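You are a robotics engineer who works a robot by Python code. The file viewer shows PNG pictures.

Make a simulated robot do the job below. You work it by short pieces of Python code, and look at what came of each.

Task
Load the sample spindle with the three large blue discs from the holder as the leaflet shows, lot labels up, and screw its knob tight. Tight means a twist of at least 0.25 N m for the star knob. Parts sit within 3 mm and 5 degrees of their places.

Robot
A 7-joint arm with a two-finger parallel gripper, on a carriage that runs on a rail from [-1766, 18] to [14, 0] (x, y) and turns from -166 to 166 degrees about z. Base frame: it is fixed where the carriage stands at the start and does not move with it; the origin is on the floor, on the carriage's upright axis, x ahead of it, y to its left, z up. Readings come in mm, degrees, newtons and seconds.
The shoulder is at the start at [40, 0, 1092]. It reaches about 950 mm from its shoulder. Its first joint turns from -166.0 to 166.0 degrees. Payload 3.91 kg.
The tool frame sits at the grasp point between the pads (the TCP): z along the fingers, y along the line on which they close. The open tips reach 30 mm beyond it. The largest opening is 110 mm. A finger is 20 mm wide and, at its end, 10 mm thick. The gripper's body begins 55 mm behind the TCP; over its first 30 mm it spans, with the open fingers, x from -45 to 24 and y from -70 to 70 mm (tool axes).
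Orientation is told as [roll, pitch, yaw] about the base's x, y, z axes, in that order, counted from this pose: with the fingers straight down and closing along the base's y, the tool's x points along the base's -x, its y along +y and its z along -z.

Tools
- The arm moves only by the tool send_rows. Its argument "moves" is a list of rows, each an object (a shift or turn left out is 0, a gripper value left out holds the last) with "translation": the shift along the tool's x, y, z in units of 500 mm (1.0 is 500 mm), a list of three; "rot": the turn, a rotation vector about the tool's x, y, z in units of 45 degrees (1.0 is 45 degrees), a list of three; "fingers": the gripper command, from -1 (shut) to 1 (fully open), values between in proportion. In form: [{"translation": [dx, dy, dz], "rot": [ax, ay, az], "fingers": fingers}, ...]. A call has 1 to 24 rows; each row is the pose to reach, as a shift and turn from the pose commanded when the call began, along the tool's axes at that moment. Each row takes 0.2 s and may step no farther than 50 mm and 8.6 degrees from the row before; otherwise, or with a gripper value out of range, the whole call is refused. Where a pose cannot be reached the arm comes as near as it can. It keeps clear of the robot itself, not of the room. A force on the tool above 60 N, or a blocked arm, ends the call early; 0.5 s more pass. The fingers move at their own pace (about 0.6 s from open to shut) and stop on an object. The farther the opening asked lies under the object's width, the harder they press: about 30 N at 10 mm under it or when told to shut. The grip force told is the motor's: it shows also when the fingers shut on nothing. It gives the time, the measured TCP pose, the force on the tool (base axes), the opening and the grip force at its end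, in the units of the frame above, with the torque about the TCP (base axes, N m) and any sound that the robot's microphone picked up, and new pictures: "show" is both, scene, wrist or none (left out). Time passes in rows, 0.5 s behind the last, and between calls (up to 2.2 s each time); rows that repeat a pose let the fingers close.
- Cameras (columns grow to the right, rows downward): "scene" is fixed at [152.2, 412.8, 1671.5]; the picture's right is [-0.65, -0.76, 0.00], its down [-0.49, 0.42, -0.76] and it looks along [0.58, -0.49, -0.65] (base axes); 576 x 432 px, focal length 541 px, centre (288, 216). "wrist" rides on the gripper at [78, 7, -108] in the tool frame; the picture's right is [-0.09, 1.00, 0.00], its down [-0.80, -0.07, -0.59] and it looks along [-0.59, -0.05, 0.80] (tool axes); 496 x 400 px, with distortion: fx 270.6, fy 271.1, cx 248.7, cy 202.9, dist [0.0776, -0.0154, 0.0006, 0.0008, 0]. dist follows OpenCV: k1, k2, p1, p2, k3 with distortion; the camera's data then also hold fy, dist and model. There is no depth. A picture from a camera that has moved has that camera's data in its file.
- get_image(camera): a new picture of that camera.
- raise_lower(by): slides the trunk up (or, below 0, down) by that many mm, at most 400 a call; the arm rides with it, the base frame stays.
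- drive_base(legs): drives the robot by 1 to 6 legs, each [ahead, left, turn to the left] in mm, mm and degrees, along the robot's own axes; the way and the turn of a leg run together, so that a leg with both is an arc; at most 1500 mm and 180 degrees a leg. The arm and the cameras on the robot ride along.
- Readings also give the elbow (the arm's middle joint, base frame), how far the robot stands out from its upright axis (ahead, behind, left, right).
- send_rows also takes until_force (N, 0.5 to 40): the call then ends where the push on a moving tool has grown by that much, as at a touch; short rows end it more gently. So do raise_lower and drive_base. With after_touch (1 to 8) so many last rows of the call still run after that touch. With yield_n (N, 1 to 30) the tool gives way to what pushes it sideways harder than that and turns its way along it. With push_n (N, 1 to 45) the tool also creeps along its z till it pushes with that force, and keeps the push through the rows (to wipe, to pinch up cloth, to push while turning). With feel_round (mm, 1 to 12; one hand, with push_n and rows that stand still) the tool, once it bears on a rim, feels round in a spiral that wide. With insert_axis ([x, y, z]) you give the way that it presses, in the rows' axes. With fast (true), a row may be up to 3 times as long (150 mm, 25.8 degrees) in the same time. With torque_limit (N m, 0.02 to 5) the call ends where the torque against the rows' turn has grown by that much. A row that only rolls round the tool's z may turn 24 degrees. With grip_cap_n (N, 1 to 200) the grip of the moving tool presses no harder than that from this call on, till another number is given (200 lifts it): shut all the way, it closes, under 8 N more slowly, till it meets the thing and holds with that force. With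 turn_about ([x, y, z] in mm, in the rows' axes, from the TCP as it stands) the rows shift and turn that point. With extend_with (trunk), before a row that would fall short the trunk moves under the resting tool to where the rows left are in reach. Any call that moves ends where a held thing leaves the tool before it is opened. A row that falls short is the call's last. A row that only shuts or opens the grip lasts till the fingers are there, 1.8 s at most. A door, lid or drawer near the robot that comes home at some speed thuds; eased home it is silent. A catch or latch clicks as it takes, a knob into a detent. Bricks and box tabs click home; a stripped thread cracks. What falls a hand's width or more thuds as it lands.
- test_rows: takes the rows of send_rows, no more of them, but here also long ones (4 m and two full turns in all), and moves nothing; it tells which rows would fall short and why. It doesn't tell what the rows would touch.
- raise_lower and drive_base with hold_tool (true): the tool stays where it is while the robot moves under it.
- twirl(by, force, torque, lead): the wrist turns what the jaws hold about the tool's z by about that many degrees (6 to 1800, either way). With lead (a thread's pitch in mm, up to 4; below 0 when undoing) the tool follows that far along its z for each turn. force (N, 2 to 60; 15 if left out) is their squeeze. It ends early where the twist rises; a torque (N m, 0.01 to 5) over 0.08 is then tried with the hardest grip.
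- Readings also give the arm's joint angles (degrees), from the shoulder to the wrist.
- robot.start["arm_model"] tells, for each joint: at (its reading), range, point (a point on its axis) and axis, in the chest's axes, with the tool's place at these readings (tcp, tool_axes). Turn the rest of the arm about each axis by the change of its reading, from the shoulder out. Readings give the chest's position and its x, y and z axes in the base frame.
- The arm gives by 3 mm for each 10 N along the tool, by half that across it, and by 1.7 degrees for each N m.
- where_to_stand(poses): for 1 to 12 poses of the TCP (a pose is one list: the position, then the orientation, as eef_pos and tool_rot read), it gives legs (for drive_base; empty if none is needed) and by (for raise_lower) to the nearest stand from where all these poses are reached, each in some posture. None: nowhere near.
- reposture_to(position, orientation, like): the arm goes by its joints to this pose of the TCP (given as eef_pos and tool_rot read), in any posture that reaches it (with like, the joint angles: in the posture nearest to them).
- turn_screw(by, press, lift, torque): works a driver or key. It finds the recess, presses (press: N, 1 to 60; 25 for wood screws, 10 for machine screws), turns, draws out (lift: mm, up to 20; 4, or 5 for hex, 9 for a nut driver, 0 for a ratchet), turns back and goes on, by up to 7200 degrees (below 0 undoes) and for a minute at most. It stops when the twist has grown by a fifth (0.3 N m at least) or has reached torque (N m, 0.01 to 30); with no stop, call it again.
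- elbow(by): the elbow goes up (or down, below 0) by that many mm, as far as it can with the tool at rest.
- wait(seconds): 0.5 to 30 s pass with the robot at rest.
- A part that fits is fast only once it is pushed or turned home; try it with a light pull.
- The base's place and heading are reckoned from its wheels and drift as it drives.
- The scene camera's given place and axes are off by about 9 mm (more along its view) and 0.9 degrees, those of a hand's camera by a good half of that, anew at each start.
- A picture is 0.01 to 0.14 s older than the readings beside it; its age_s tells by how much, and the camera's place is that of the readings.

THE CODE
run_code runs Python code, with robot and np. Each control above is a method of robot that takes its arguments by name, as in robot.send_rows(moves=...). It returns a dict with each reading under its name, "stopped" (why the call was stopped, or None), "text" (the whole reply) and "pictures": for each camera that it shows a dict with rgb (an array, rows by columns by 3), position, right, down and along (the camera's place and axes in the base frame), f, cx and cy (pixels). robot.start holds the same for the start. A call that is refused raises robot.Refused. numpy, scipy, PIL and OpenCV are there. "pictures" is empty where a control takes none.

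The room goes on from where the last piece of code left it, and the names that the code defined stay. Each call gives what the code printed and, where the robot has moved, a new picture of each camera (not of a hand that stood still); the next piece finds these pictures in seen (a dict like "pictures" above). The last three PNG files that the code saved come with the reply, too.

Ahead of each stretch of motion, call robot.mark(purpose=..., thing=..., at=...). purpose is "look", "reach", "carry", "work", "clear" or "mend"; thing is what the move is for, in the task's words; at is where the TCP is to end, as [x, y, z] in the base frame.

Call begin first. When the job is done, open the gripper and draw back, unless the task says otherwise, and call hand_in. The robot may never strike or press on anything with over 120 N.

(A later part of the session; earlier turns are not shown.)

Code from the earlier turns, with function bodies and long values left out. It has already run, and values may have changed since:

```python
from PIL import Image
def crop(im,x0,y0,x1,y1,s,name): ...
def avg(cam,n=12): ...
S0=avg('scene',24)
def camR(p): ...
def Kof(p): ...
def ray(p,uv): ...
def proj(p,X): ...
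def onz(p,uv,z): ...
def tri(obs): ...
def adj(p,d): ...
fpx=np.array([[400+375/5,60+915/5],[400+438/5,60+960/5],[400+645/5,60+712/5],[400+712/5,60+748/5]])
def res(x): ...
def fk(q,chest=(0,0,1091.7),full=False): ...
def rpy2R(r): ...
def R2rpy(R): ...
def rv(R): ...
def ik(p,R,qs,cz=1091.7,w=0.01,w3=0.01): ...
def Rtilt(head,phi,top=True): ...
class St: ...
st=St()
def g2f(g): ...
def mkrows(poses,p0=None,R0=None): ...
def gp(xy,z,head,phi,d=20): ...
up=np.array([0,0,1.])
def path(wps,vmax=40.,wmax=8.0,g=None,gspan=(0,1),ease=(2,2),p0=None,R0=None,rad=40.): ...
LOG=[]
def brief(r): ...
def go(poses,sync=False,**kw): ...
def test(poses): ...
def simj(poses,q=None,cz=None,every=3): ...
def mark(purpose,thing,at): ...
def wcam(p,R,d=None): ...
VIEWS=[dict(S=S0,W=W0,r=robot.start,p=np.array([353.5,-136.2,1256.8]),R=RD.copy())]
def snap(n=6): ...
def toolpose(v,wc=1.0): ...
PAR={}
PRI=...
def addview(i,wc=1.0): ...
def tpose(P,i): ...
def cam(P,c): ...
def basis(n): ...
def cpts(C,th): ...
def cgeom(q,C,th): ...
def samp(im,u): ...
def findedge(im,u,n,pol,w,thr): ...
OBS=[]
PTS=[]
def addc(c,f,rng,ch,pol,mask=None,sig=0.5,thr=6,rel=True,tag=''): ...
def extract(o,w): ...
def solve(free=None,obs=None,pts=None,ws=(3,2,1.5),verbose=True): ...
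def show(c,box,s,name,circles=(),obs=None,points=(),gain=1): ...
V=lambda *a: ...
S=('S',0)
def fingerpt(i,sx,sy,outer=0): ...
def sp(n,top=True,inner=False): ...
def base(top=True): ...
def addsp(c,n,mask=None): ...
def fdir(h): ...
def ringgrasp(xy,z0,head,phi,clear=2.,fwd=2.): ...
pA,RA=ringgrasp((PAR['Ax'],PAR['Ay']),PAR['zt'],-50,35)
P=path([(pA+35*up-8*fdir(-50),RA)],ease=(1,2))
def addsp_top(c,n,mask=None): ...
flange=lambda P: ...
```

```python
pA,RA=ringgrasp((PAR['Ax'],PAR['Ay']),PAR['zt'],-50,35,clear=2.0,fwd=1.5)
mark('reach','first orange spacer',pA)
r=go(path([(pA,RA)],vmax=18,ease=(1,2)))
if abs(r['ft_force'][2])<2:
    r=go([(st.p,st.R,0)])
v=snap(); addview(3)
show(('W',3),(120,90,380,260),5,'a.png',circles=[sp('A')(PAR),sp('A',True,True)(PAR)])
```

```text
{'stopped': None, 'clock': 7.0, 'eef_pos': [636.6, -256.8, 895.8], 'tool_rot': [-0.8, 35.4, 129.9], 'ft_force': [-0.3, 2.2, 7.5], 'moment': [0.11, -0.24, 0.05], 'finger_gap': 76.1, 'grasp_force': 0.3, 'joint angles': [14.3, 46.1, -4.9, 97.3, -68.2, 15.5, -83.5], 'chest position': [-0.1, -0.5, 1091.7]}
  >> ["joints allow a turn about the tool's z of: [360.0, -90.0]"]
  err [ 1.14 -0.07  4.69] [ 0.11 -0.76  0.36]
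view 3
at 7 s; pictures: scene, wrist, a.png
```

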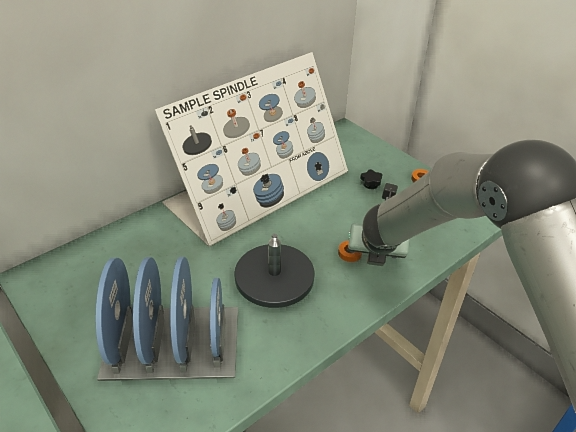

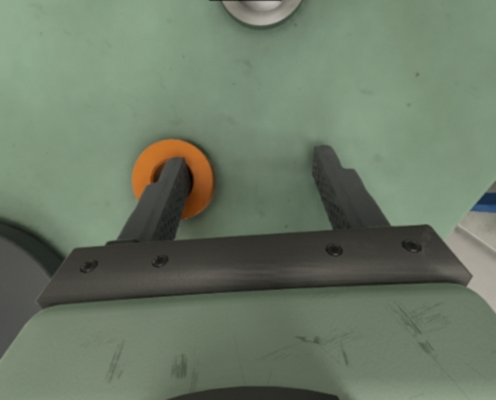

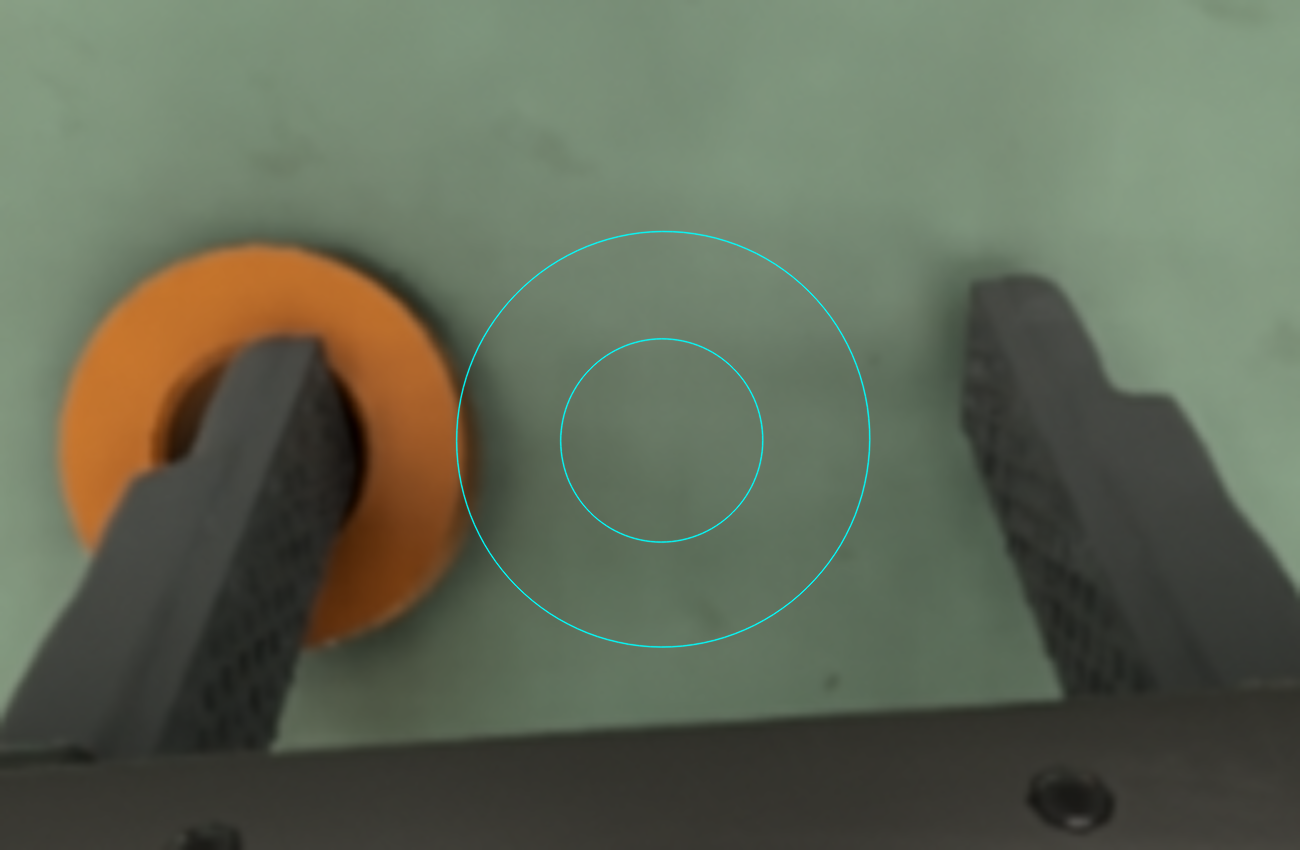

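```python
X=onz(cam(PAR,('W',3)),(120+262/5,90+447/5),PAR['zt']+12);print(X)
PAR.update(A2x=X[0],A2y=X[1])
n0=len(OBS)
addc(('W',3),sp('A2'),(0,360),'or',-1,lambda x,y:(y<195)&(x<200))
addc(('S',3),sp('A2'),(95,265),'or',-1,lambda x,y:x<349);addc(('S',3),sp('A2',False),(-80,80),'or',-1,lambda x,y:x<358)
solve(['A2x','A2y'],OBS[n0:],[],ws=(3,2))
show(('S',3),(320,190,430,280),10,'a.png')
d=np.abs(VIEWS[3]['S']['rgb']-S0['rgb']).max(2);Image.fromarray(np.clip(d*5,0,255).astype(np.uint8)).resize((1152,864)).save('b.png')
print(LOG[-1]['text'])
```

```text
[ 681.52 -235.33  870.79]
cost 3.2 46
A2x=680.93±0.07, A2y=-234.78±0.09
clock: 7.0
eef_pos: [636.6, -256.8, 895.8]
tool_rot: [-0.8, 35.4, 129.9]
ft_force: [-0.3, 2.2, 7.5]
moment: [0.11, -0.24, 0.05]
finger_gap: 76.1
grasp_force: 0.3
joint angles: [14.3, 46.1, -4.9, 97.3, -68.2, 15.5, -83.5]
elbow: [329.4, -75.2, 1333.8]
joints allow a turn about the tool's z of: [360.0, -90.0]
trunk travel left (down, up): [-537.0, 53.0]
robot x, y, heading: [3.8, -1.5, 0.1]
stands out: [689.0, 1977.0, 244.0, 307.0]
chest position: [-0.1, -0.5, 1091.7]
chest axes: [[1.0, 0.0001, 0.0004], [-0.0001, 1.0, -0.0002], [-0.0004, 0.0002, 1.0]]
at 7 s; pictures: a.png, b.png
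```

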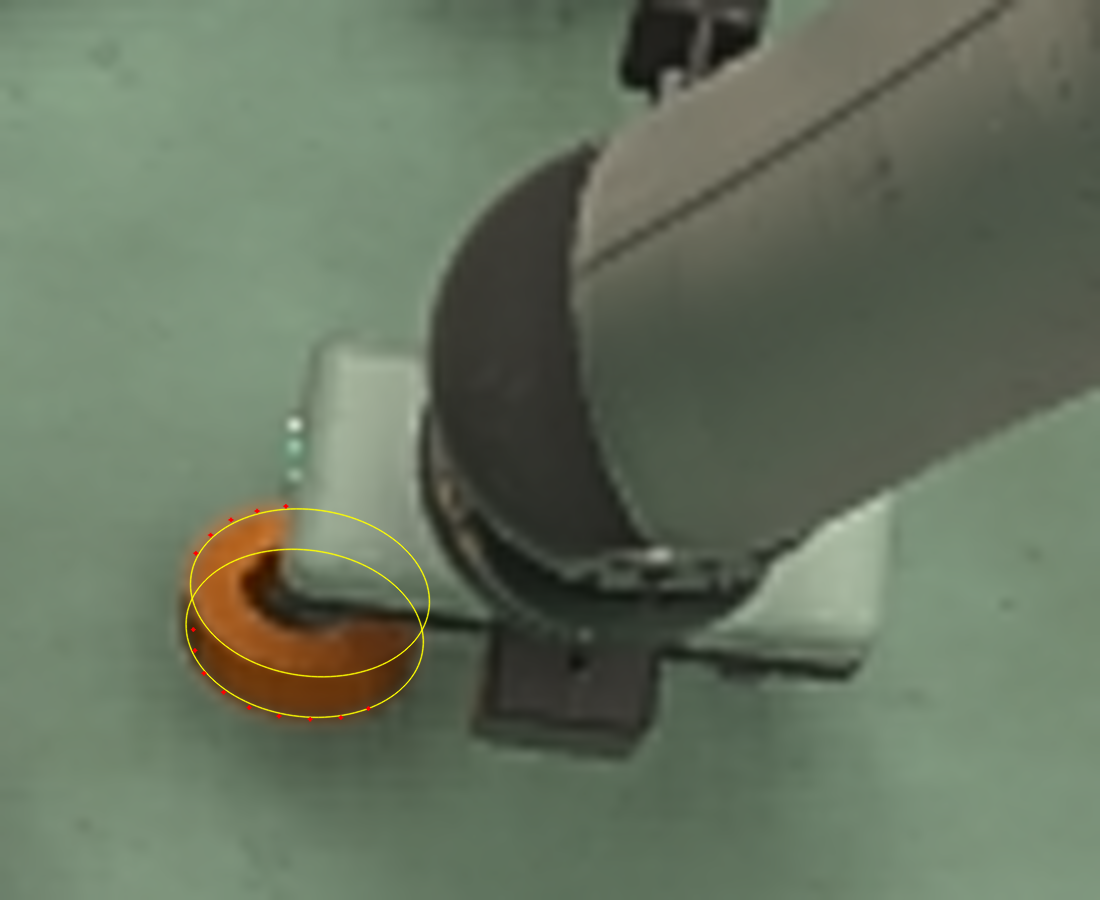

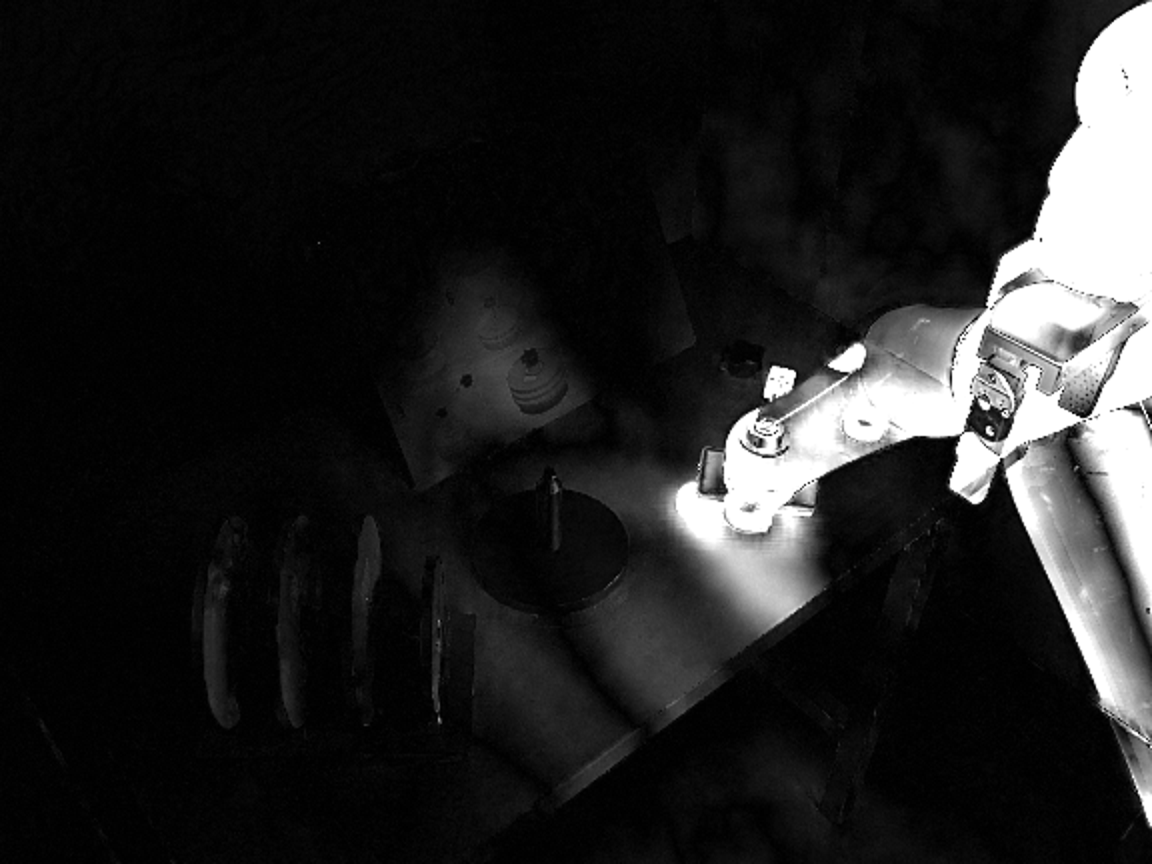

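```python
del OBS[n0:]
pA,RA=ringgrasp((PAR['A2x'],PAR['A2y']),PAR['zt'],-50,35,clear=2.0,fwd=1.5)
mark('mend','first orange spacer',pA+20*up)
r=go(path([(st.p+28*up,RA),(pA+20*up,RA)],vmax=18,ease=(1,1),rad=10))
v=snap(); addview(4)
show(('W',4),(120,90,380,260),5,'a.png',circles=[sp('A2')(PAR),sp('A2',True,True)(PAR)])
```

```text
{'stopped': None, 'clock': 8.5, 'eef_pos': [675.6, -226.9, 910.2], 'tool_rot': [-0.2, 35.1, 130.2], 'ft_force': [0.7, 0.8, 0.0], 'moment': [0.01, -0.01, 0.0], 'finger_gap': 76.0, 'grasp_force': 0.1, 'joint angles': [15.5, 47.4, 2.5, 90.4, -61.5, 24.4, -91.0], 'chest position': [0.3, -0.6, 1091.5]}
  >> ["joints allow a turn about the tool's z of: [360.0, -90.0]"]
  err [ 1.42 -0.18 -0.91] [ 0.03 -0.19  0.31]
view 4
at 8 s; pictures: scene, wrist, a.png
```

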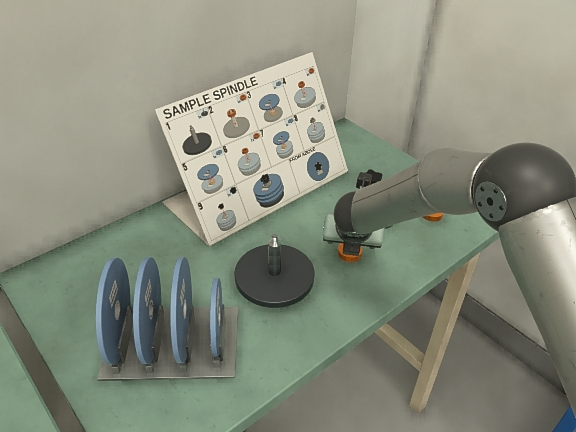

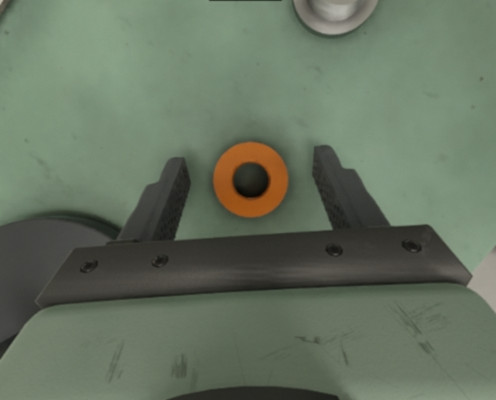

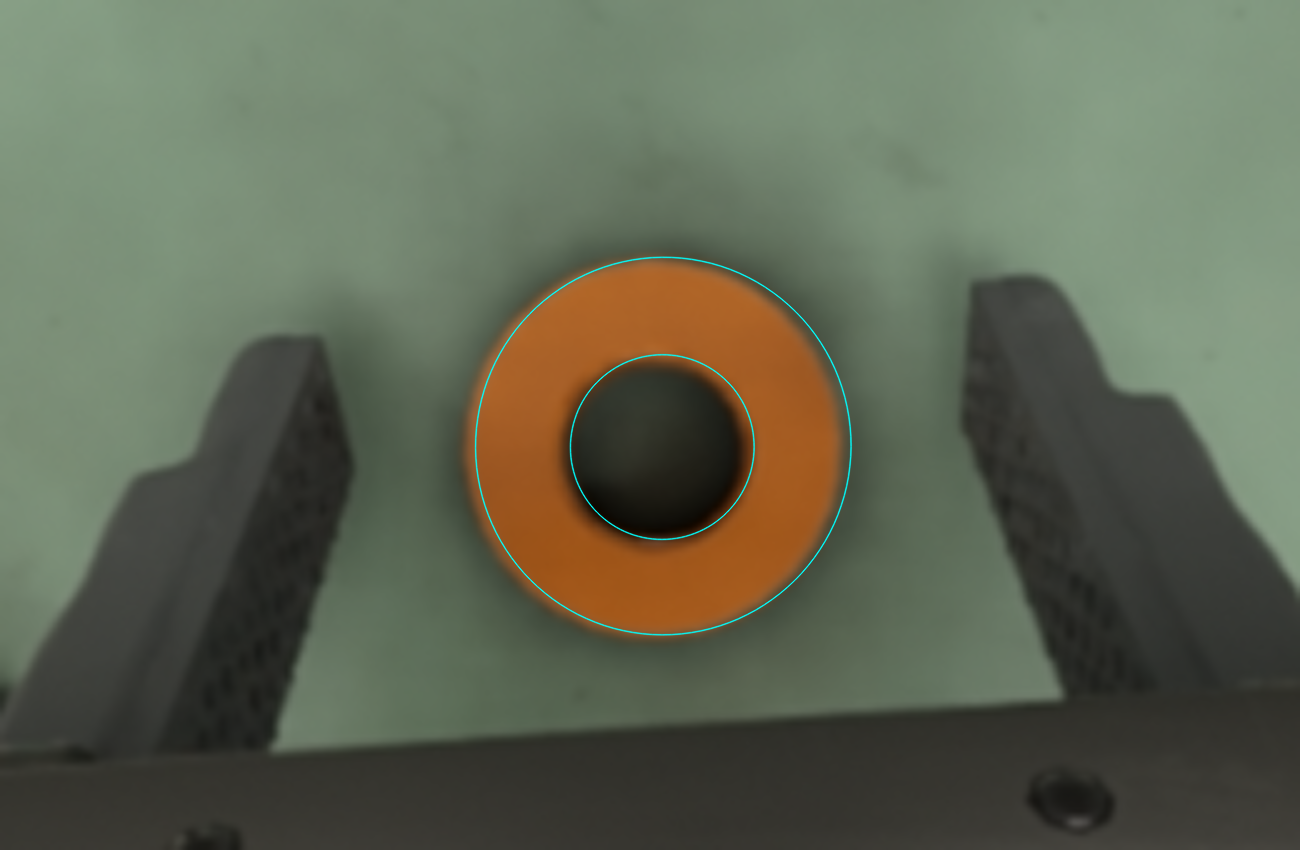

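```python
n0=len(OBS); addsp_top(('W',4),'A2'); solve(['A2x','A2y'],OBS[n0:],[],ws=(4,2))
addc(('W',4),flange,(-85,85),'r',-1)
def orange_center():
    im=robot.get_image(camera='wrist')['pictures']['wrist']['rgb'].astype(float)
    m=(im[...,0]>1.35*im[...,1])&(im[...,0]>1.9*im[...,2])&(im[...,0]>60); m[:100]=False
    ys,xs=np.nonzero(m); return V(xs.mean()+.5,ys.mean()+.5)
pA,RA=ringgrasp((PAR['A2x'],PAR['A2y']),PAR['zt'],-50,35,clear=2.3,fwd=1.5)
mark('reach','first orange spacer',pA)
r=go(path([(pA,RA)],vmax=12,ease=(1,1)))
c=orange_center();e=proj(wcam(st.p,st.R,[PAR[f'W{i}'] for i in range(6)]),sp('A2')(PAR)[0]);print(c,e)
if abs(r['ft_force'][2])<2 and np.linalg.norm(c-e)<5:
    r=go([(st.p,st.R,0)])
v=snap(); addview(5)
show(('W',5),(120,90,380,260),5,'a.png',circles=[sp('A2')(PAR),sp('A2',True,True)(PAR)])
```

```text
cost 15.1 113
A2x=681.75±0.05, A2y=-233.77±0.05
{'stopped': None, 'clock': 9.4, 'eef_pos': [675.4, -226.6, 892.6], 'tool_rot': [-0.2, 35.1, 130.2], 'ft_force': [-0.6, -1.1, 0.1], 'moment': [-0.01, 0.0, 0.02], 'finger_gap': 76.0, 'grasp_force': 0.0, 'joint angles': [13.9, 49.4, 0.4, 90.3, -63.2, 22.6, -87.9], 'chest position': [0.3, -0.6, 1091.5]}
  >> ["joints allow a turn about the tool's z of: [360.0, -90.0]"]
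  err [ 0.41 -0.88  1.19] [ 0.03 -0.19  0.31]
[251.3  176.01] [250.34 176.9 ]
{'stopped': None, 'clock': 10.4, 'eef_pos': [675.3, -226.8, 892.5], 'tool_rot': [-0.2, 35.1, 130.2], 'ft_force': [-0.1, -0.5, 0.8], 'moment': [-0.01, -0.02, -0.02], 'finger_gap': 48.9, 'grasp_force': 30.2, 'joint angles': [13.9, 49.4, 0.4, 90.3, -63.2, 22.6, -87.9], 'chest position': [0.3, -0.7, 1091.5]}
  >> ['mean force: [0.04, 0.22, 0.26]', "joints allow a turn about the tool's z of: [360.0, -90.0]"]
  err [ 0.31 -1.08  1.09] [ 0.03 -0.19  0.31]
view 5
at 10 s; pictures: scene, wrist, a.png
```

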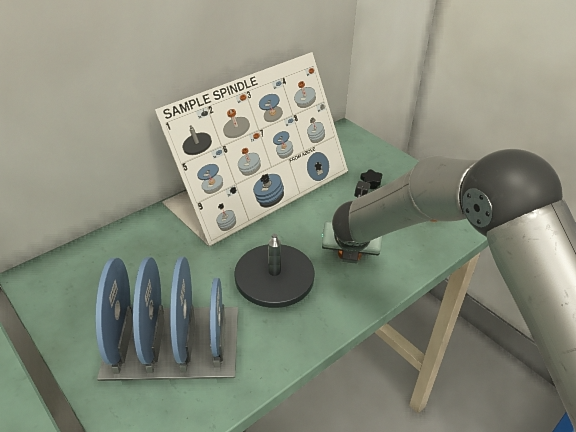

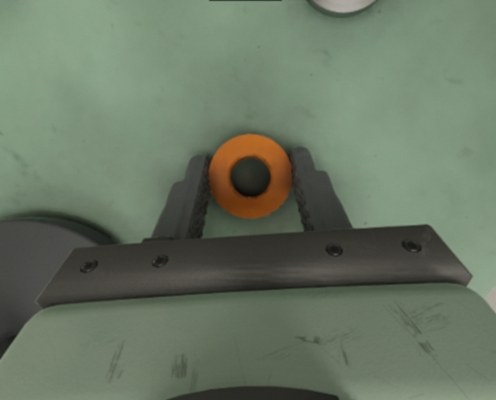

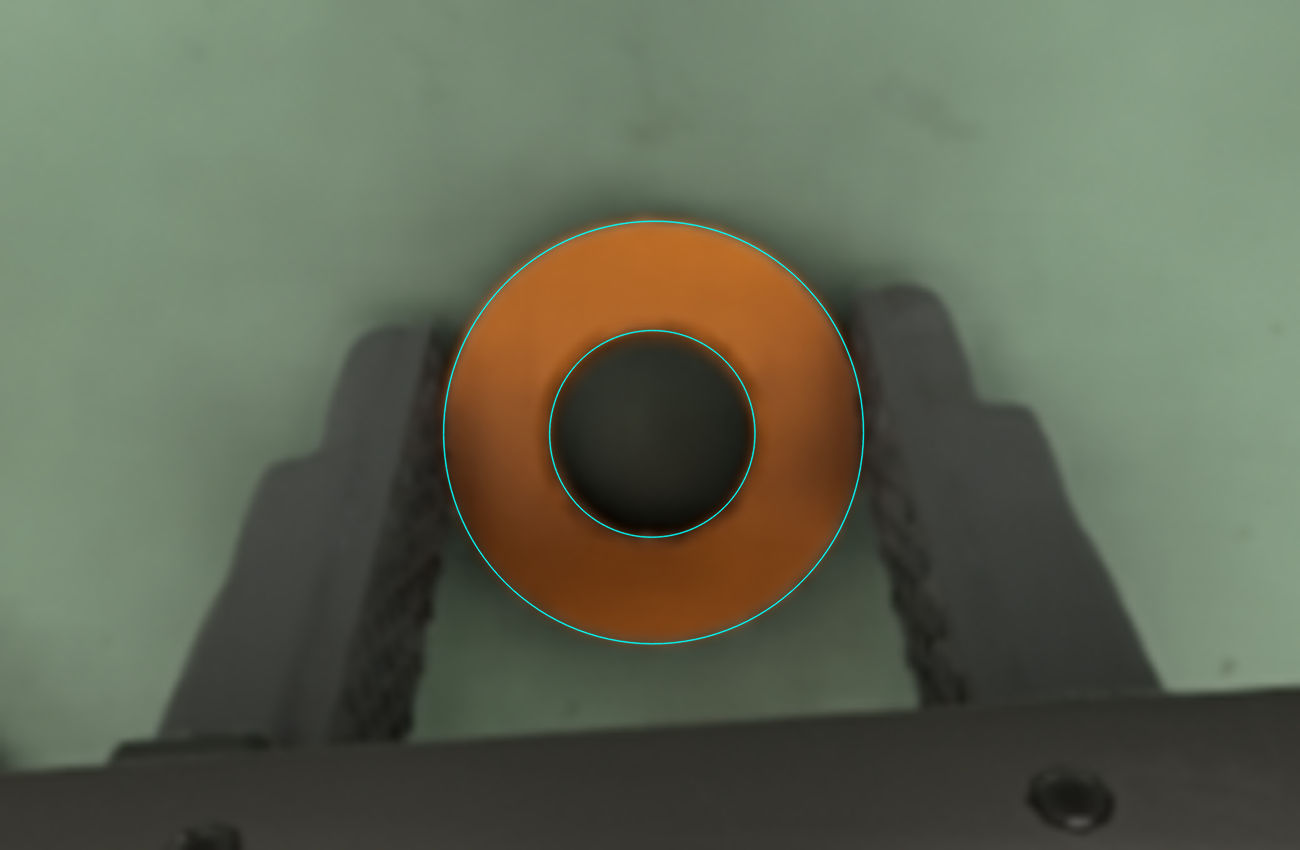

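```python
s=cam(PAR,S)
hc=[onz(s,uv,PAR['zt']+4) for uv in [(238.1,307.2),(85+1050/7,240+958/7),(85+88/7,240+972/7)]];print(hc)
nd=hc[2]-hc[1];nd/=np.linalg.norm(nd);ed=hc[0]-hc[1];print(np.degrees(np.arctan2(nd[1],nd[0])),np.degrees(np.arctan2(ed[1],ed[0])),np.linalg.norm(ed));ed/=np.linalg.norm(ed)
mid=(hc[0]+hc[1])/2
for i,uv in enumerate([(85+940/7,240+535/7),(85+700/7,240+484/7),(85+464/7,240+488/7),(85+227/7,240+491/7)]):
    v_=ray(s,uv);X=s['position']+v_*((mid-s['position'])@ed)/(v_@ed);print(i,X)
    PAR.update({f'D{i}x':X[0]+5*nd[0],f'D{i}y':X[1]+5*nd[1],f'D{i}z':X[2]})
show(S,(85,240,250,390),7,'a.png',circles=[(V(PAR[f'D{i}x'],PAR[f'D{i}y'],PAR[f'D{i}z'])+k*nd,88 if i else 68,nd) for i in range(4) for k in (-5,5)])
```

```text
[array([713.45,  36.52, 862.79]), array([596.45, 130.14, 862.79]), array([741.29, 308.4 , 862.79])]
50.90419575575353 -38.66499965175201 149.84864811792352
0 [671.48 104.   930.55]
1 [706.44 147.69 951.48]
2 [741.52 191.53 951.44]
3 [776.54 235.3  951.78]
at 10 s; pictures: a.png
```

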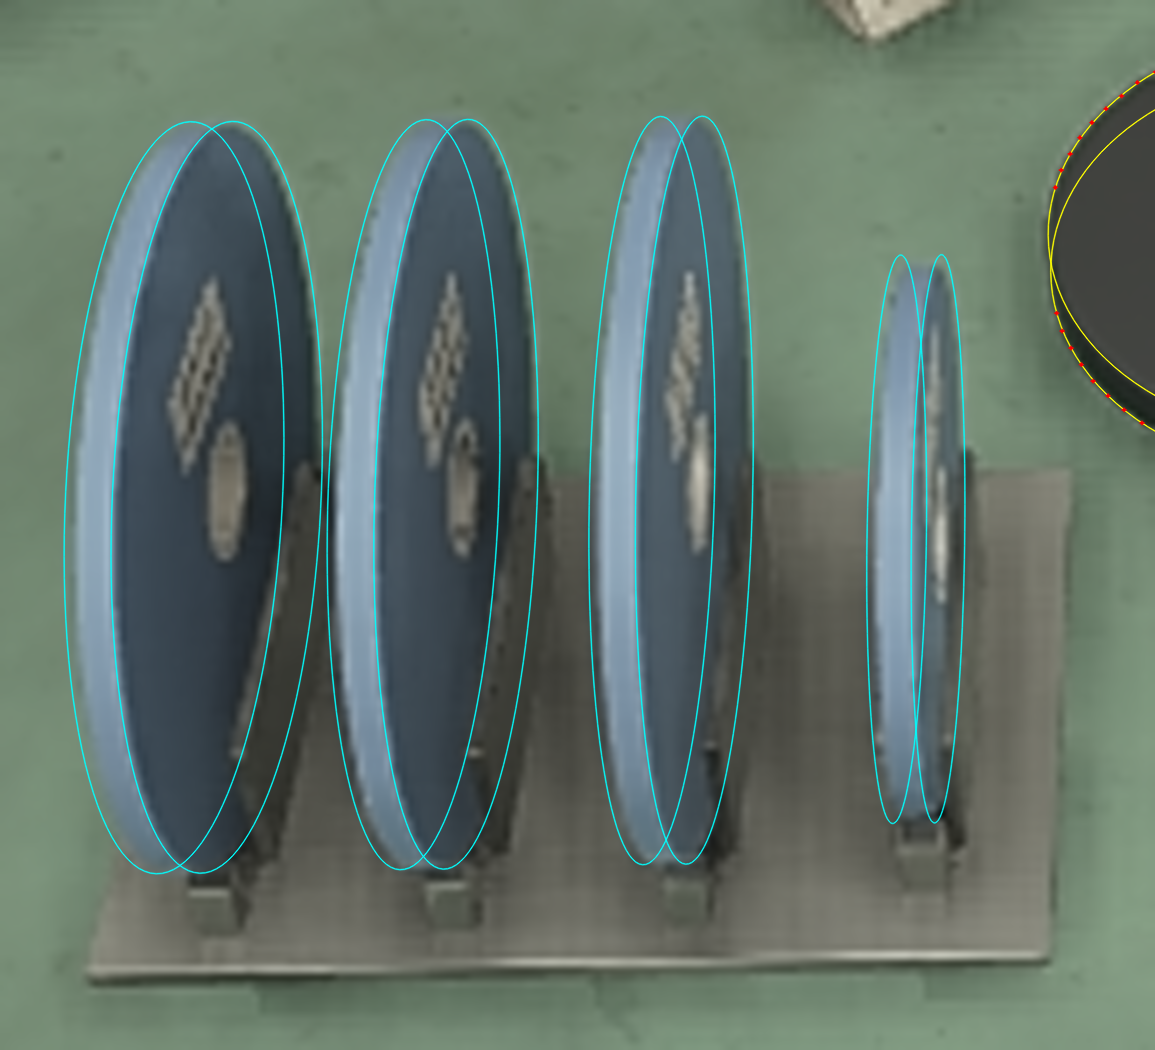

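```python
PAR.update(A3x=PAR['A2x'],A3y=PAR['A2y'])
n0=len(OBS); addsp_top(('W',5),'A3',lambda x,y:(np.abs(x-251)<38)); solve(['A3x','A3y'],OBS[n0:],[],ws=(3,2)); del OBS[n0:]
p5,R5=tpose(PAR,5)
ringT=R5.T@(V(PAR.pop('A3x'),PAR.pop('A3y'),PAR['zt'])-p5); print(ringT)   # ring's bottom centre in the tool frame
def place(T,z,R,xy=None):
    xy=(PAR['sx'],PAR['sy']) if xy is None else xy
    return V(xy[0],xy[1],z)-R@T
Rp=Rtilt(-32,35); ztip=PAR['zt']+PAR['htip']
ph=place(ringT,ztip+8,Rp)
P=path([(st.p+30*up,st.R),(V(*(0.35*st.p+0.65*ph)[:2],ph[2]+10),Rtilt(-38,35)),(ph,Rp)],vmax=35,ease=(2,2),rad=30)
print(len(P),test(P));simj(P)
mark('carry','first orange spacer',place(ringT,PAR['zt']+PAR['hb'],Rp))
r=go(P); v=snap(); addview(6)
p6,R6=tpose(PAR,6)
show(('W',6),(120,90,380,260),5,'a.png',circles=[(p6+R6@ringT+12*up,25),(p6+R6@ringT+12*up,12.3),(V(PAR['sx'],PAR['sy'],ztip),5),base()(PAR)])
```

```text
cost 11.0 96
A3x=681.89±0.05, A3y=-233.83±0.05
[-10.43  -0.06  33.57]
9 every row is in reach
0 [ 675. -226.  903.] [ 15.  48.   2.  90. -62.  24. -90.] dq 2.0 e 0.0
3 [ 690. -174.  972.] [  15.   42.    9.   90.  -57.   30. -100.] dq 4.0 e 0.0
6 [ 713.  -95. 1021.] [  13.   39.   15.   88.  -53.   34. -108.] dq 2.0 e 0.0
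8 [ 722.  -63. 1015.] [  10.   40.   15.   87.  -53.   34. -109.] dq 1.0 e 0.0
{'stopped': None, 'clock': 12.7, 'eef_pos': [723.3, -62.9, 1016.5], 'tool_rot': [-0.3, 35.0, 147.8], 'ft_force': [0.1, -0.4, -0.2], 'moment': [0.02, -0.03, 0.05], 'finger_gap': 48.9, 'grasp_force': 30.5, 'joint angles': [11.2, 40.0, 16.5, 86.8, -54.4, 34.4, -108.3], 'chest position': [0.2, -0.7, 1091.5]}
  >> ["joints allow a turn about the tool's z of: [360.0, -70.0]"]
  err [ 0.93 -0.36  1.52] [ 0.21 -0.13 -0.03]
view 6
at 13 s; pictures: scene, wrist, a.png
```

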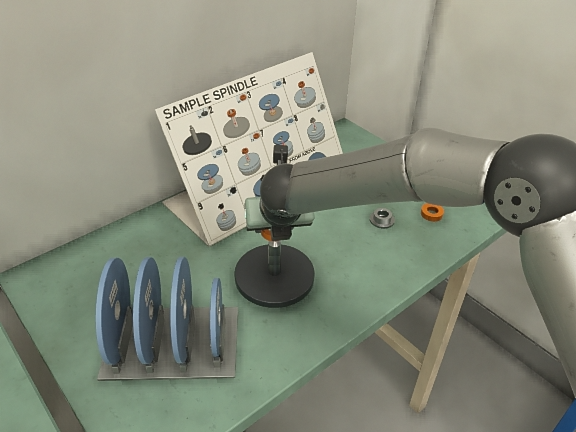

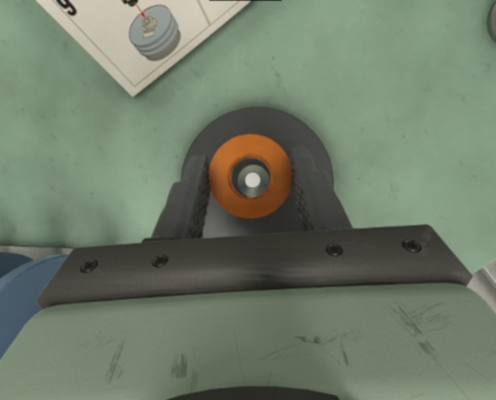

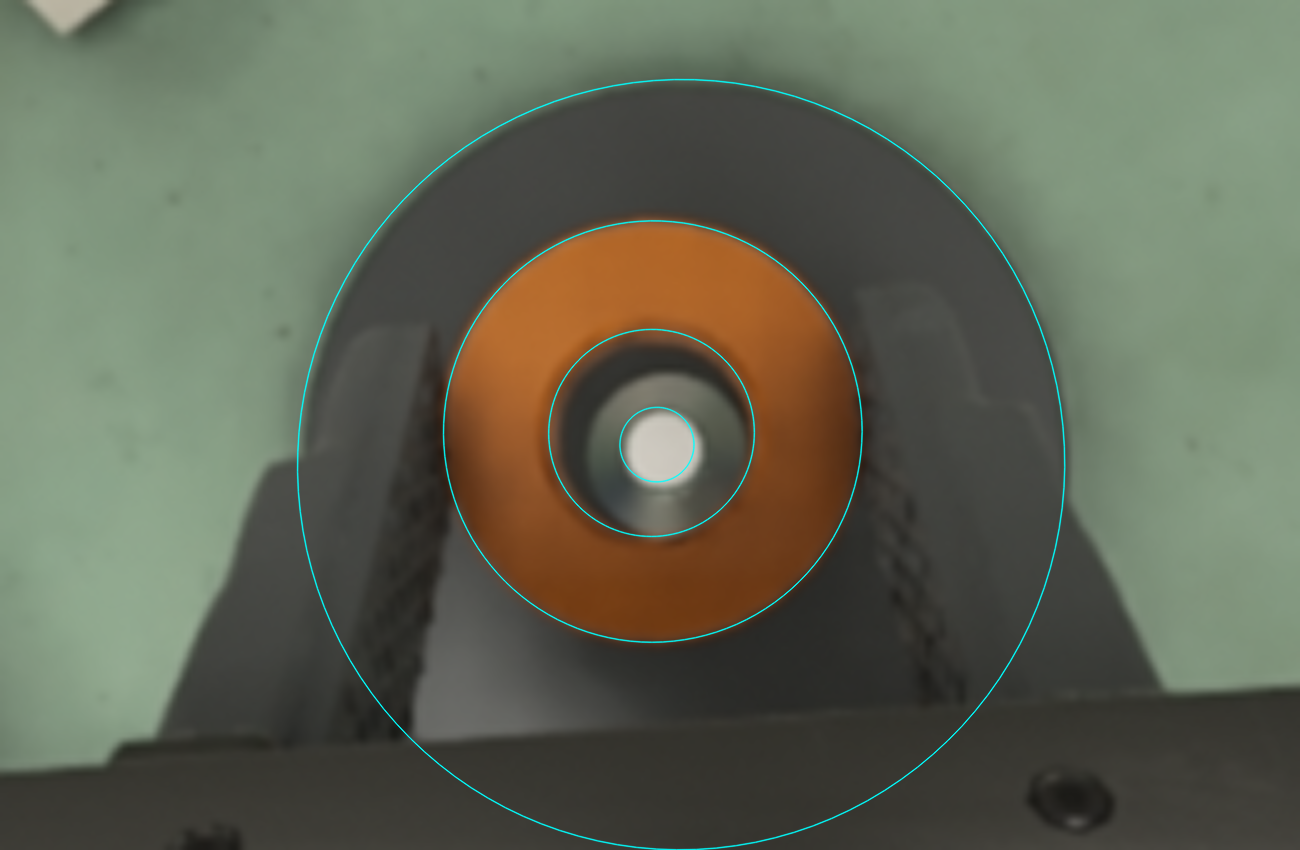

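```python
PAR.update(rt=5.,rsh=12.,hsh=88.)
tipc=lambda P:(V(P['sx'],P['sy'],P['zt']+P['htip']),P['rt'])
shc=lambda P:(V(P['sx'],P['sy'],P['zt']+P['hsh']),P['rsh'])
addc(('W',6),tipc,(0,360),'lum',-1)
addc(('W',6),base(),(0,360),'g',1,lambda x,y:y<178)
addc(('W',1),shc,(-80,80),'r',-1);addc(S,shc,(-70,70),'r',-1)
solve(ws=(3,2))
p6,R6=tpose(PAR,6);print(p6+R6@ringT,p6-st.p)
show(('W',1),(0,160,100,210),12,'a.png');show(S,(255,225,295,285),16,'b.png')
```

```text
cost 68.2 922
S0=2.54±2.01, W0=-1.62±0.25, S1=-6.26±1.73, W1=1.74±0.48, S2=11.76±1.72, W2=-6.35±1.16, S3=-0.49±0.10, W3=-0.41±0.07, S4=0.57±0.10, W4=0.29±0.06, S5=-0.78±0.10, W5=0.04±0.09, zt=858.79±1.32, hs=11.87±0.43, rs=25.04±0.09, ri=12.21±0.06, Ax=642.18±0.40, Ay=-264.83±0.39, Bx=650.58±0.81, By=-470.73±0.94, Cx=750.06±1.02, Cy=-557.33±1.22, sx=730.85±0.49, sy=-68.32±0.38, hb=15.44±0.48, rb=79.29±0.17, htip=114.74±0.60, Lx=709.57±0.58, Ly=-366.16±0.72, hL=18.15±1.27, h1x=713.15±0.93, h1y=36.11±0.74, hp=3.86±0.98, fz=30.63±0.64, fw=9.32±0.15, fo=0.18±0.28, rL=27.86±0.19, hf=3.33±0.72, rh=19.00±100.00, riL=12.50±100.00, A2x=681.66±0.44, A2y=-233.99±0.39, D0x=674.63±100.00, D0y=107.88±100.00, D0z=930.55±100.00, D1x=709.59±100.00, D1y=151.57±100.00, D1z=951.48±100.00, D2x=744.67±100.00, D2y=195.41±100.00, D2z=951.44±100.00, D3x=779.70±100.00, D3y=239.18±100.00, D3z=951.78±100.00, rt=5.04±0.09, rsh=11.72±0.39, hsh=95.51±0.76
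[731.99 -68.2  982.35] [ 0.44 -0.13  0.85]
at 13 s; pictures: a.png, b.png
```

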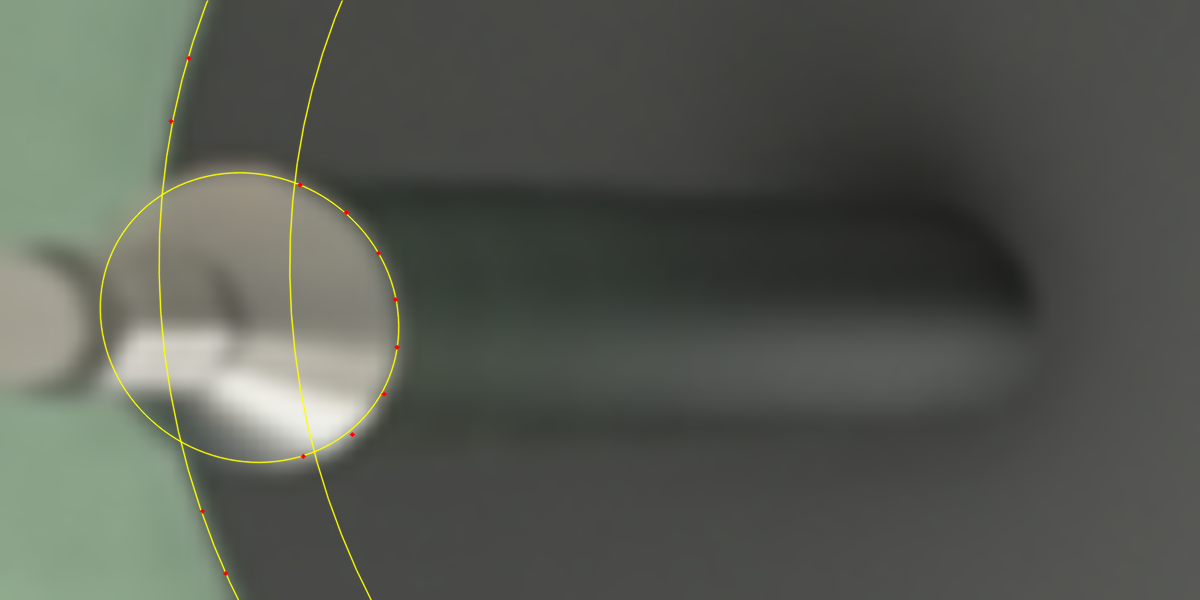

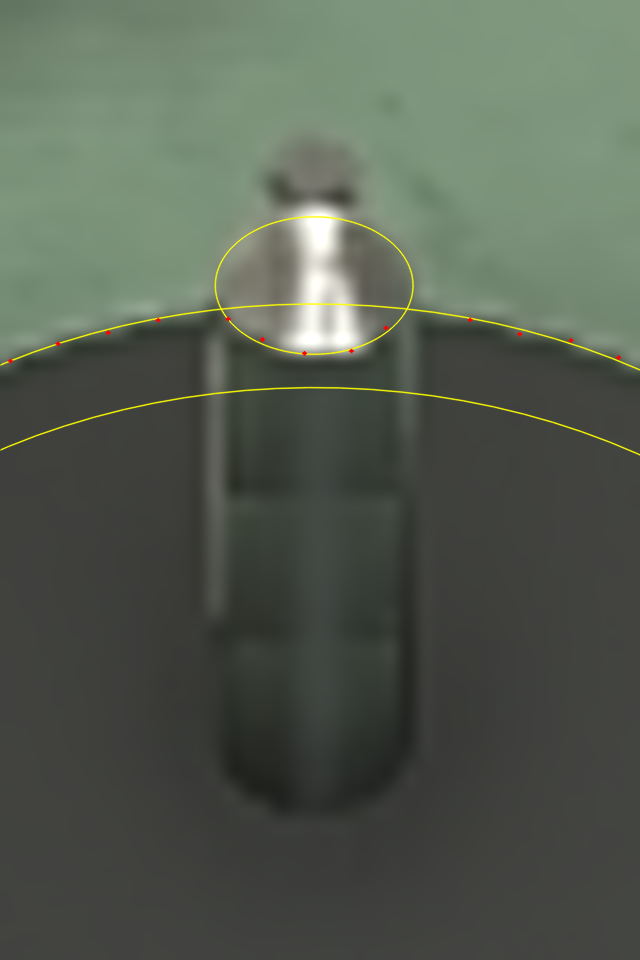

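```python
zb=PAR['zt']+PAR['hb']
corr=V(-0.3,0.1,0)
p1=place(ringT,ztip-2,Rp)+corr;p2=place(ringT,zb-2,Rp)+corr
mark('carry','first orange spacer',place(ringT,zb,Rp))
r=go(path([(p1,Rp),(p2,Rp)],vmax=5.2,ease=(0,1),rad=3),until_force=9)
print(np.array(r['eef_pos'])+Rp@ringT, zb)
v=snap(); addview(7,wc=0)
crop(v['W']['rgb'],120,90,380,260,5,'a.png')
```

```text
{'stopped': None, 'clock': 17.4, 'eef_pos': [720.9, -62.4, 910.4], 'tool_rot': [-0.1, 35.1, 148.0], 'ft_force': [-0.8, -0.3, 8.9], 'moment': [-0.01, 0.08, 0.02], 'finger_gap': 48.9, 'grasp_force': 30.1, 'joint angles': [4.5, 48.7, 6.6, 88.7, -64.5, 24.4, -93.3], 'chest position': [-0.7, -0.2, 1091.8]}
  >> ["joints allow a turn about the tool's z of: [360.0, -80.0]"]
  err [-0.54  0.19  4.68] [ 0.02 -0.13  0.06]
[730.01 -68.03 876.92] 874.2348429885416
view 7
at 17 s; pictures: scene, wrist, a.png
```

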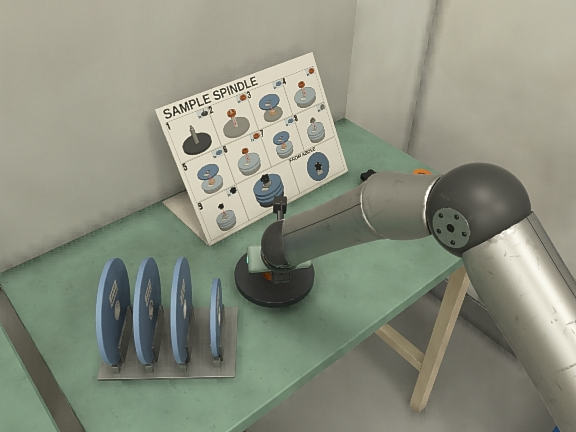

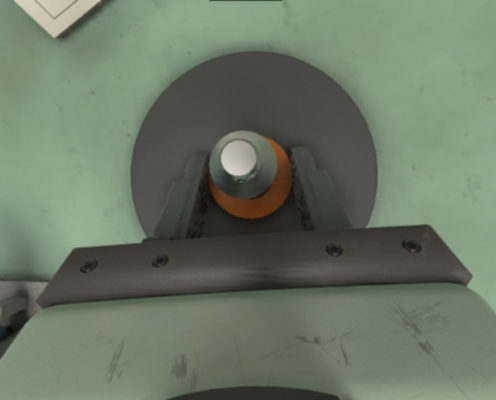

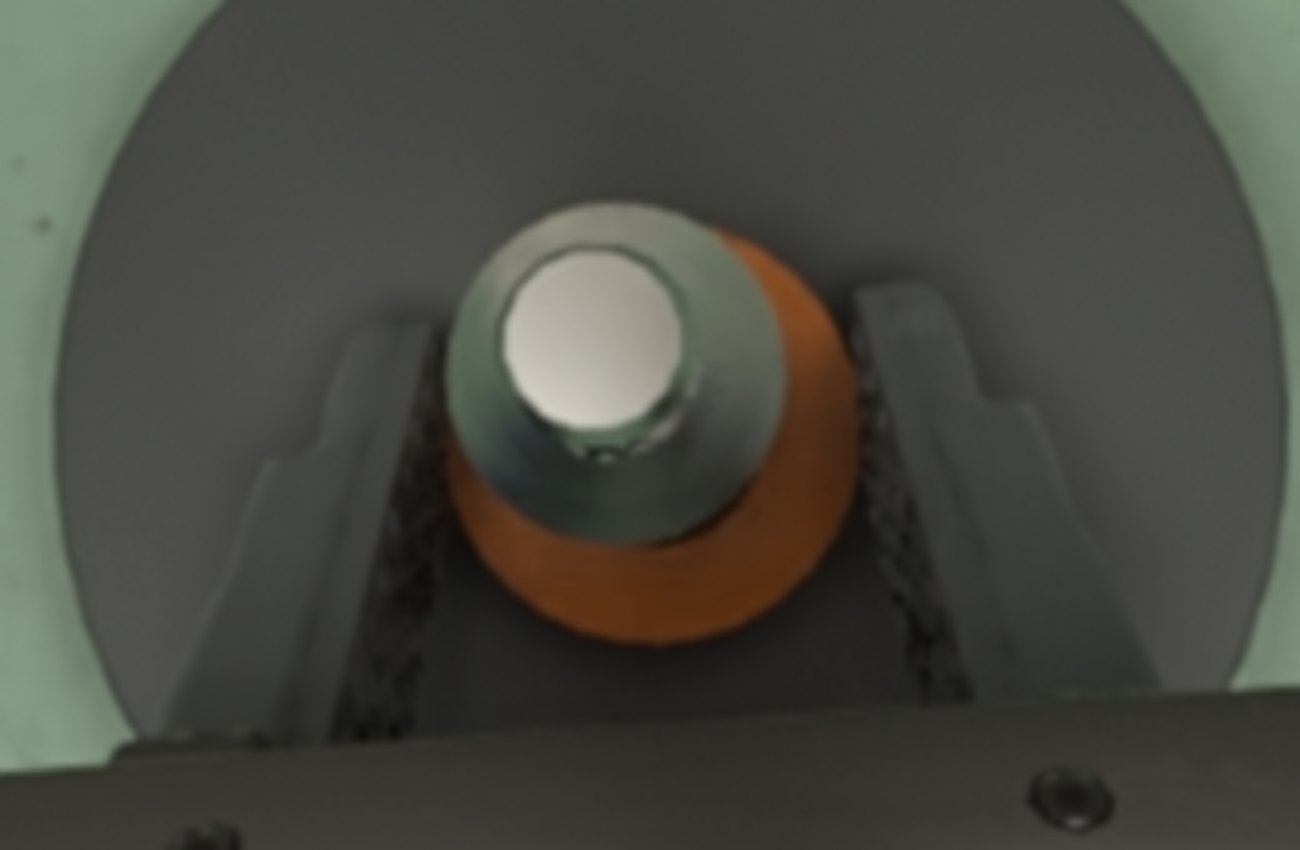

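```python
addc(('W',7),tipc,(0,360),'lum',-1)
addc(('W',7),base(),(0,360),'g',1,lambda x,y:y<218)
addc(('W',7),shc,(0,360),'b',-1,lambda x,y:(y<150)|(x>260),thr=4)
for k in ('rh','riL'): PAR.pop(k)
MAIN=[k for k in PAR if k[0]!='D']
solve(MAIN,ws=(5,2))
p7,R7=tpose(PAR,7);print(p7+R7@ringT,PAR['zt']+PAR['hb'],VIEWS[7]['tp'][0],p7, tpose(PAR,5)[0])
PAR.update(Rd=87.5,td=8.5,R0=65.,rhub=16.)
DOBS=[]
def dn(P,i):
    h,l=np.radians(P[f'D{i}h']),np.radians(P[f'D{i}l']);return V(np.cos(h)*np.cos(l),np.sin(h)*np.cos(l),np.sin(l))
def dc(P,i): return V(P[f'D{i}x'],P[f'D{i}y'],P[f'D{i}z'])
def disc(i,side,rk=None): return lambda P:(dc(P,i)+side*P['td']/2*dn(P,i),P[rk or ('Rd' if i else 'R0')],dn(P,i))
n0=len(OBS)
for i in (1,2,3):
    PAR[f'D{i}h']=51.;PAR[f'D{i}l']=0.5;PRI[f'D{i}h']=(51.1,1);PRI[f'D{i}l']=(0,2);PRI[f'D{i}z']=(951.5,0.7)
    addc(S,disc(i,-1),(-80,80),'lum',1);addc(S,disc(i,1),(-85,85),'bl',-1)
    addc(S,disc(i,-1),(92,268),'gr',1,lambda x,y:y<302,thr=3)
DOBS=OBS[n0:];del OBS[n0:]
DK=[f'D{i}{k}' for i in (1,2,3) for k in 'xyzhl']+['Rd','td']
solve(DK,DOBS,[],ws=(3,2,1.5))
show(S,(85,240,250,390),7,'a.png',obs=DOBS,circles=[disc(i,-1,'rhub')(PAR) for i in (1,2,3)])
show(('W',7),(120,40,390,260),5,'b.png')
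```

```text
cost 73.1 1046
S0=1.99±1.97, W0=-1.66±0.21, S1=-6.13±1.70, W1=1.67±0.45, S2=11.11±1.60, W2=-6.50±1.14, S3=-0.50±0.10, W3=-0.42±0.05, S4=0.59±0.10, W4=0.30±0.05, S5=-0.82±0.09, W5=0.01±0.09, zt=858.52±1.28, hs=11.95±0.43, rs=25.07±0.08, ri=12.22±0.05, Ax=642.17±0.39, Ay=-264.87±0.38, Bx=650.69±0.79, By=-471.02±0.91, Cx=750.25±1.00, Cy=-557.65±1.19, sx=730.78±0.44, sy=-68.12±0.33, hb=15.44±0.47, rb=79.31±0.16, htip=114.72±0.50, Lx=709.72±0.57, Ly=-366.32±0.68, hL=18.14±1.26, h1x=713.03±0.89, h1y=36.35±0.70, hp=3.82±0.98, fz=30.72±0.63, fw=9.34±0.15, fo=0.24±0.28, rL=27.90±0.19, hf=3.33±0.72, A2x=681.70±0.43, A2y=-233.96±0.39, rt=5.02±0.03, rsh=12.04±0.05, hsh=95.89±0.45
[730.84 -68.01 876.43] 873.9595408768075 [721.43 -62.12 909.52] [721.65 -62.38 909.89] [ 674.87 -225.67  892.26]
cost 7.2 272
D1x=708.21±0.68, D1y=151.38±0.32, D1z=951.44±0.68, D1h=51.35±0.10, D1l=-0.01±0.16, D2x=743.03±0.70, D2y=195.28±0.27, D2z=951.49±0.68, D2h=51.39±0.11, D2l=0.06±0.17, D3x=778.05±0.72, D3y=238.97±0.22, D3z=951.56±0.68, D3h=51.48±0.11, D3l=0.08±0.18, Rd=86.69±0.17, td=8.53±0.12
at 17 s; pictures: a.png, b.png
```

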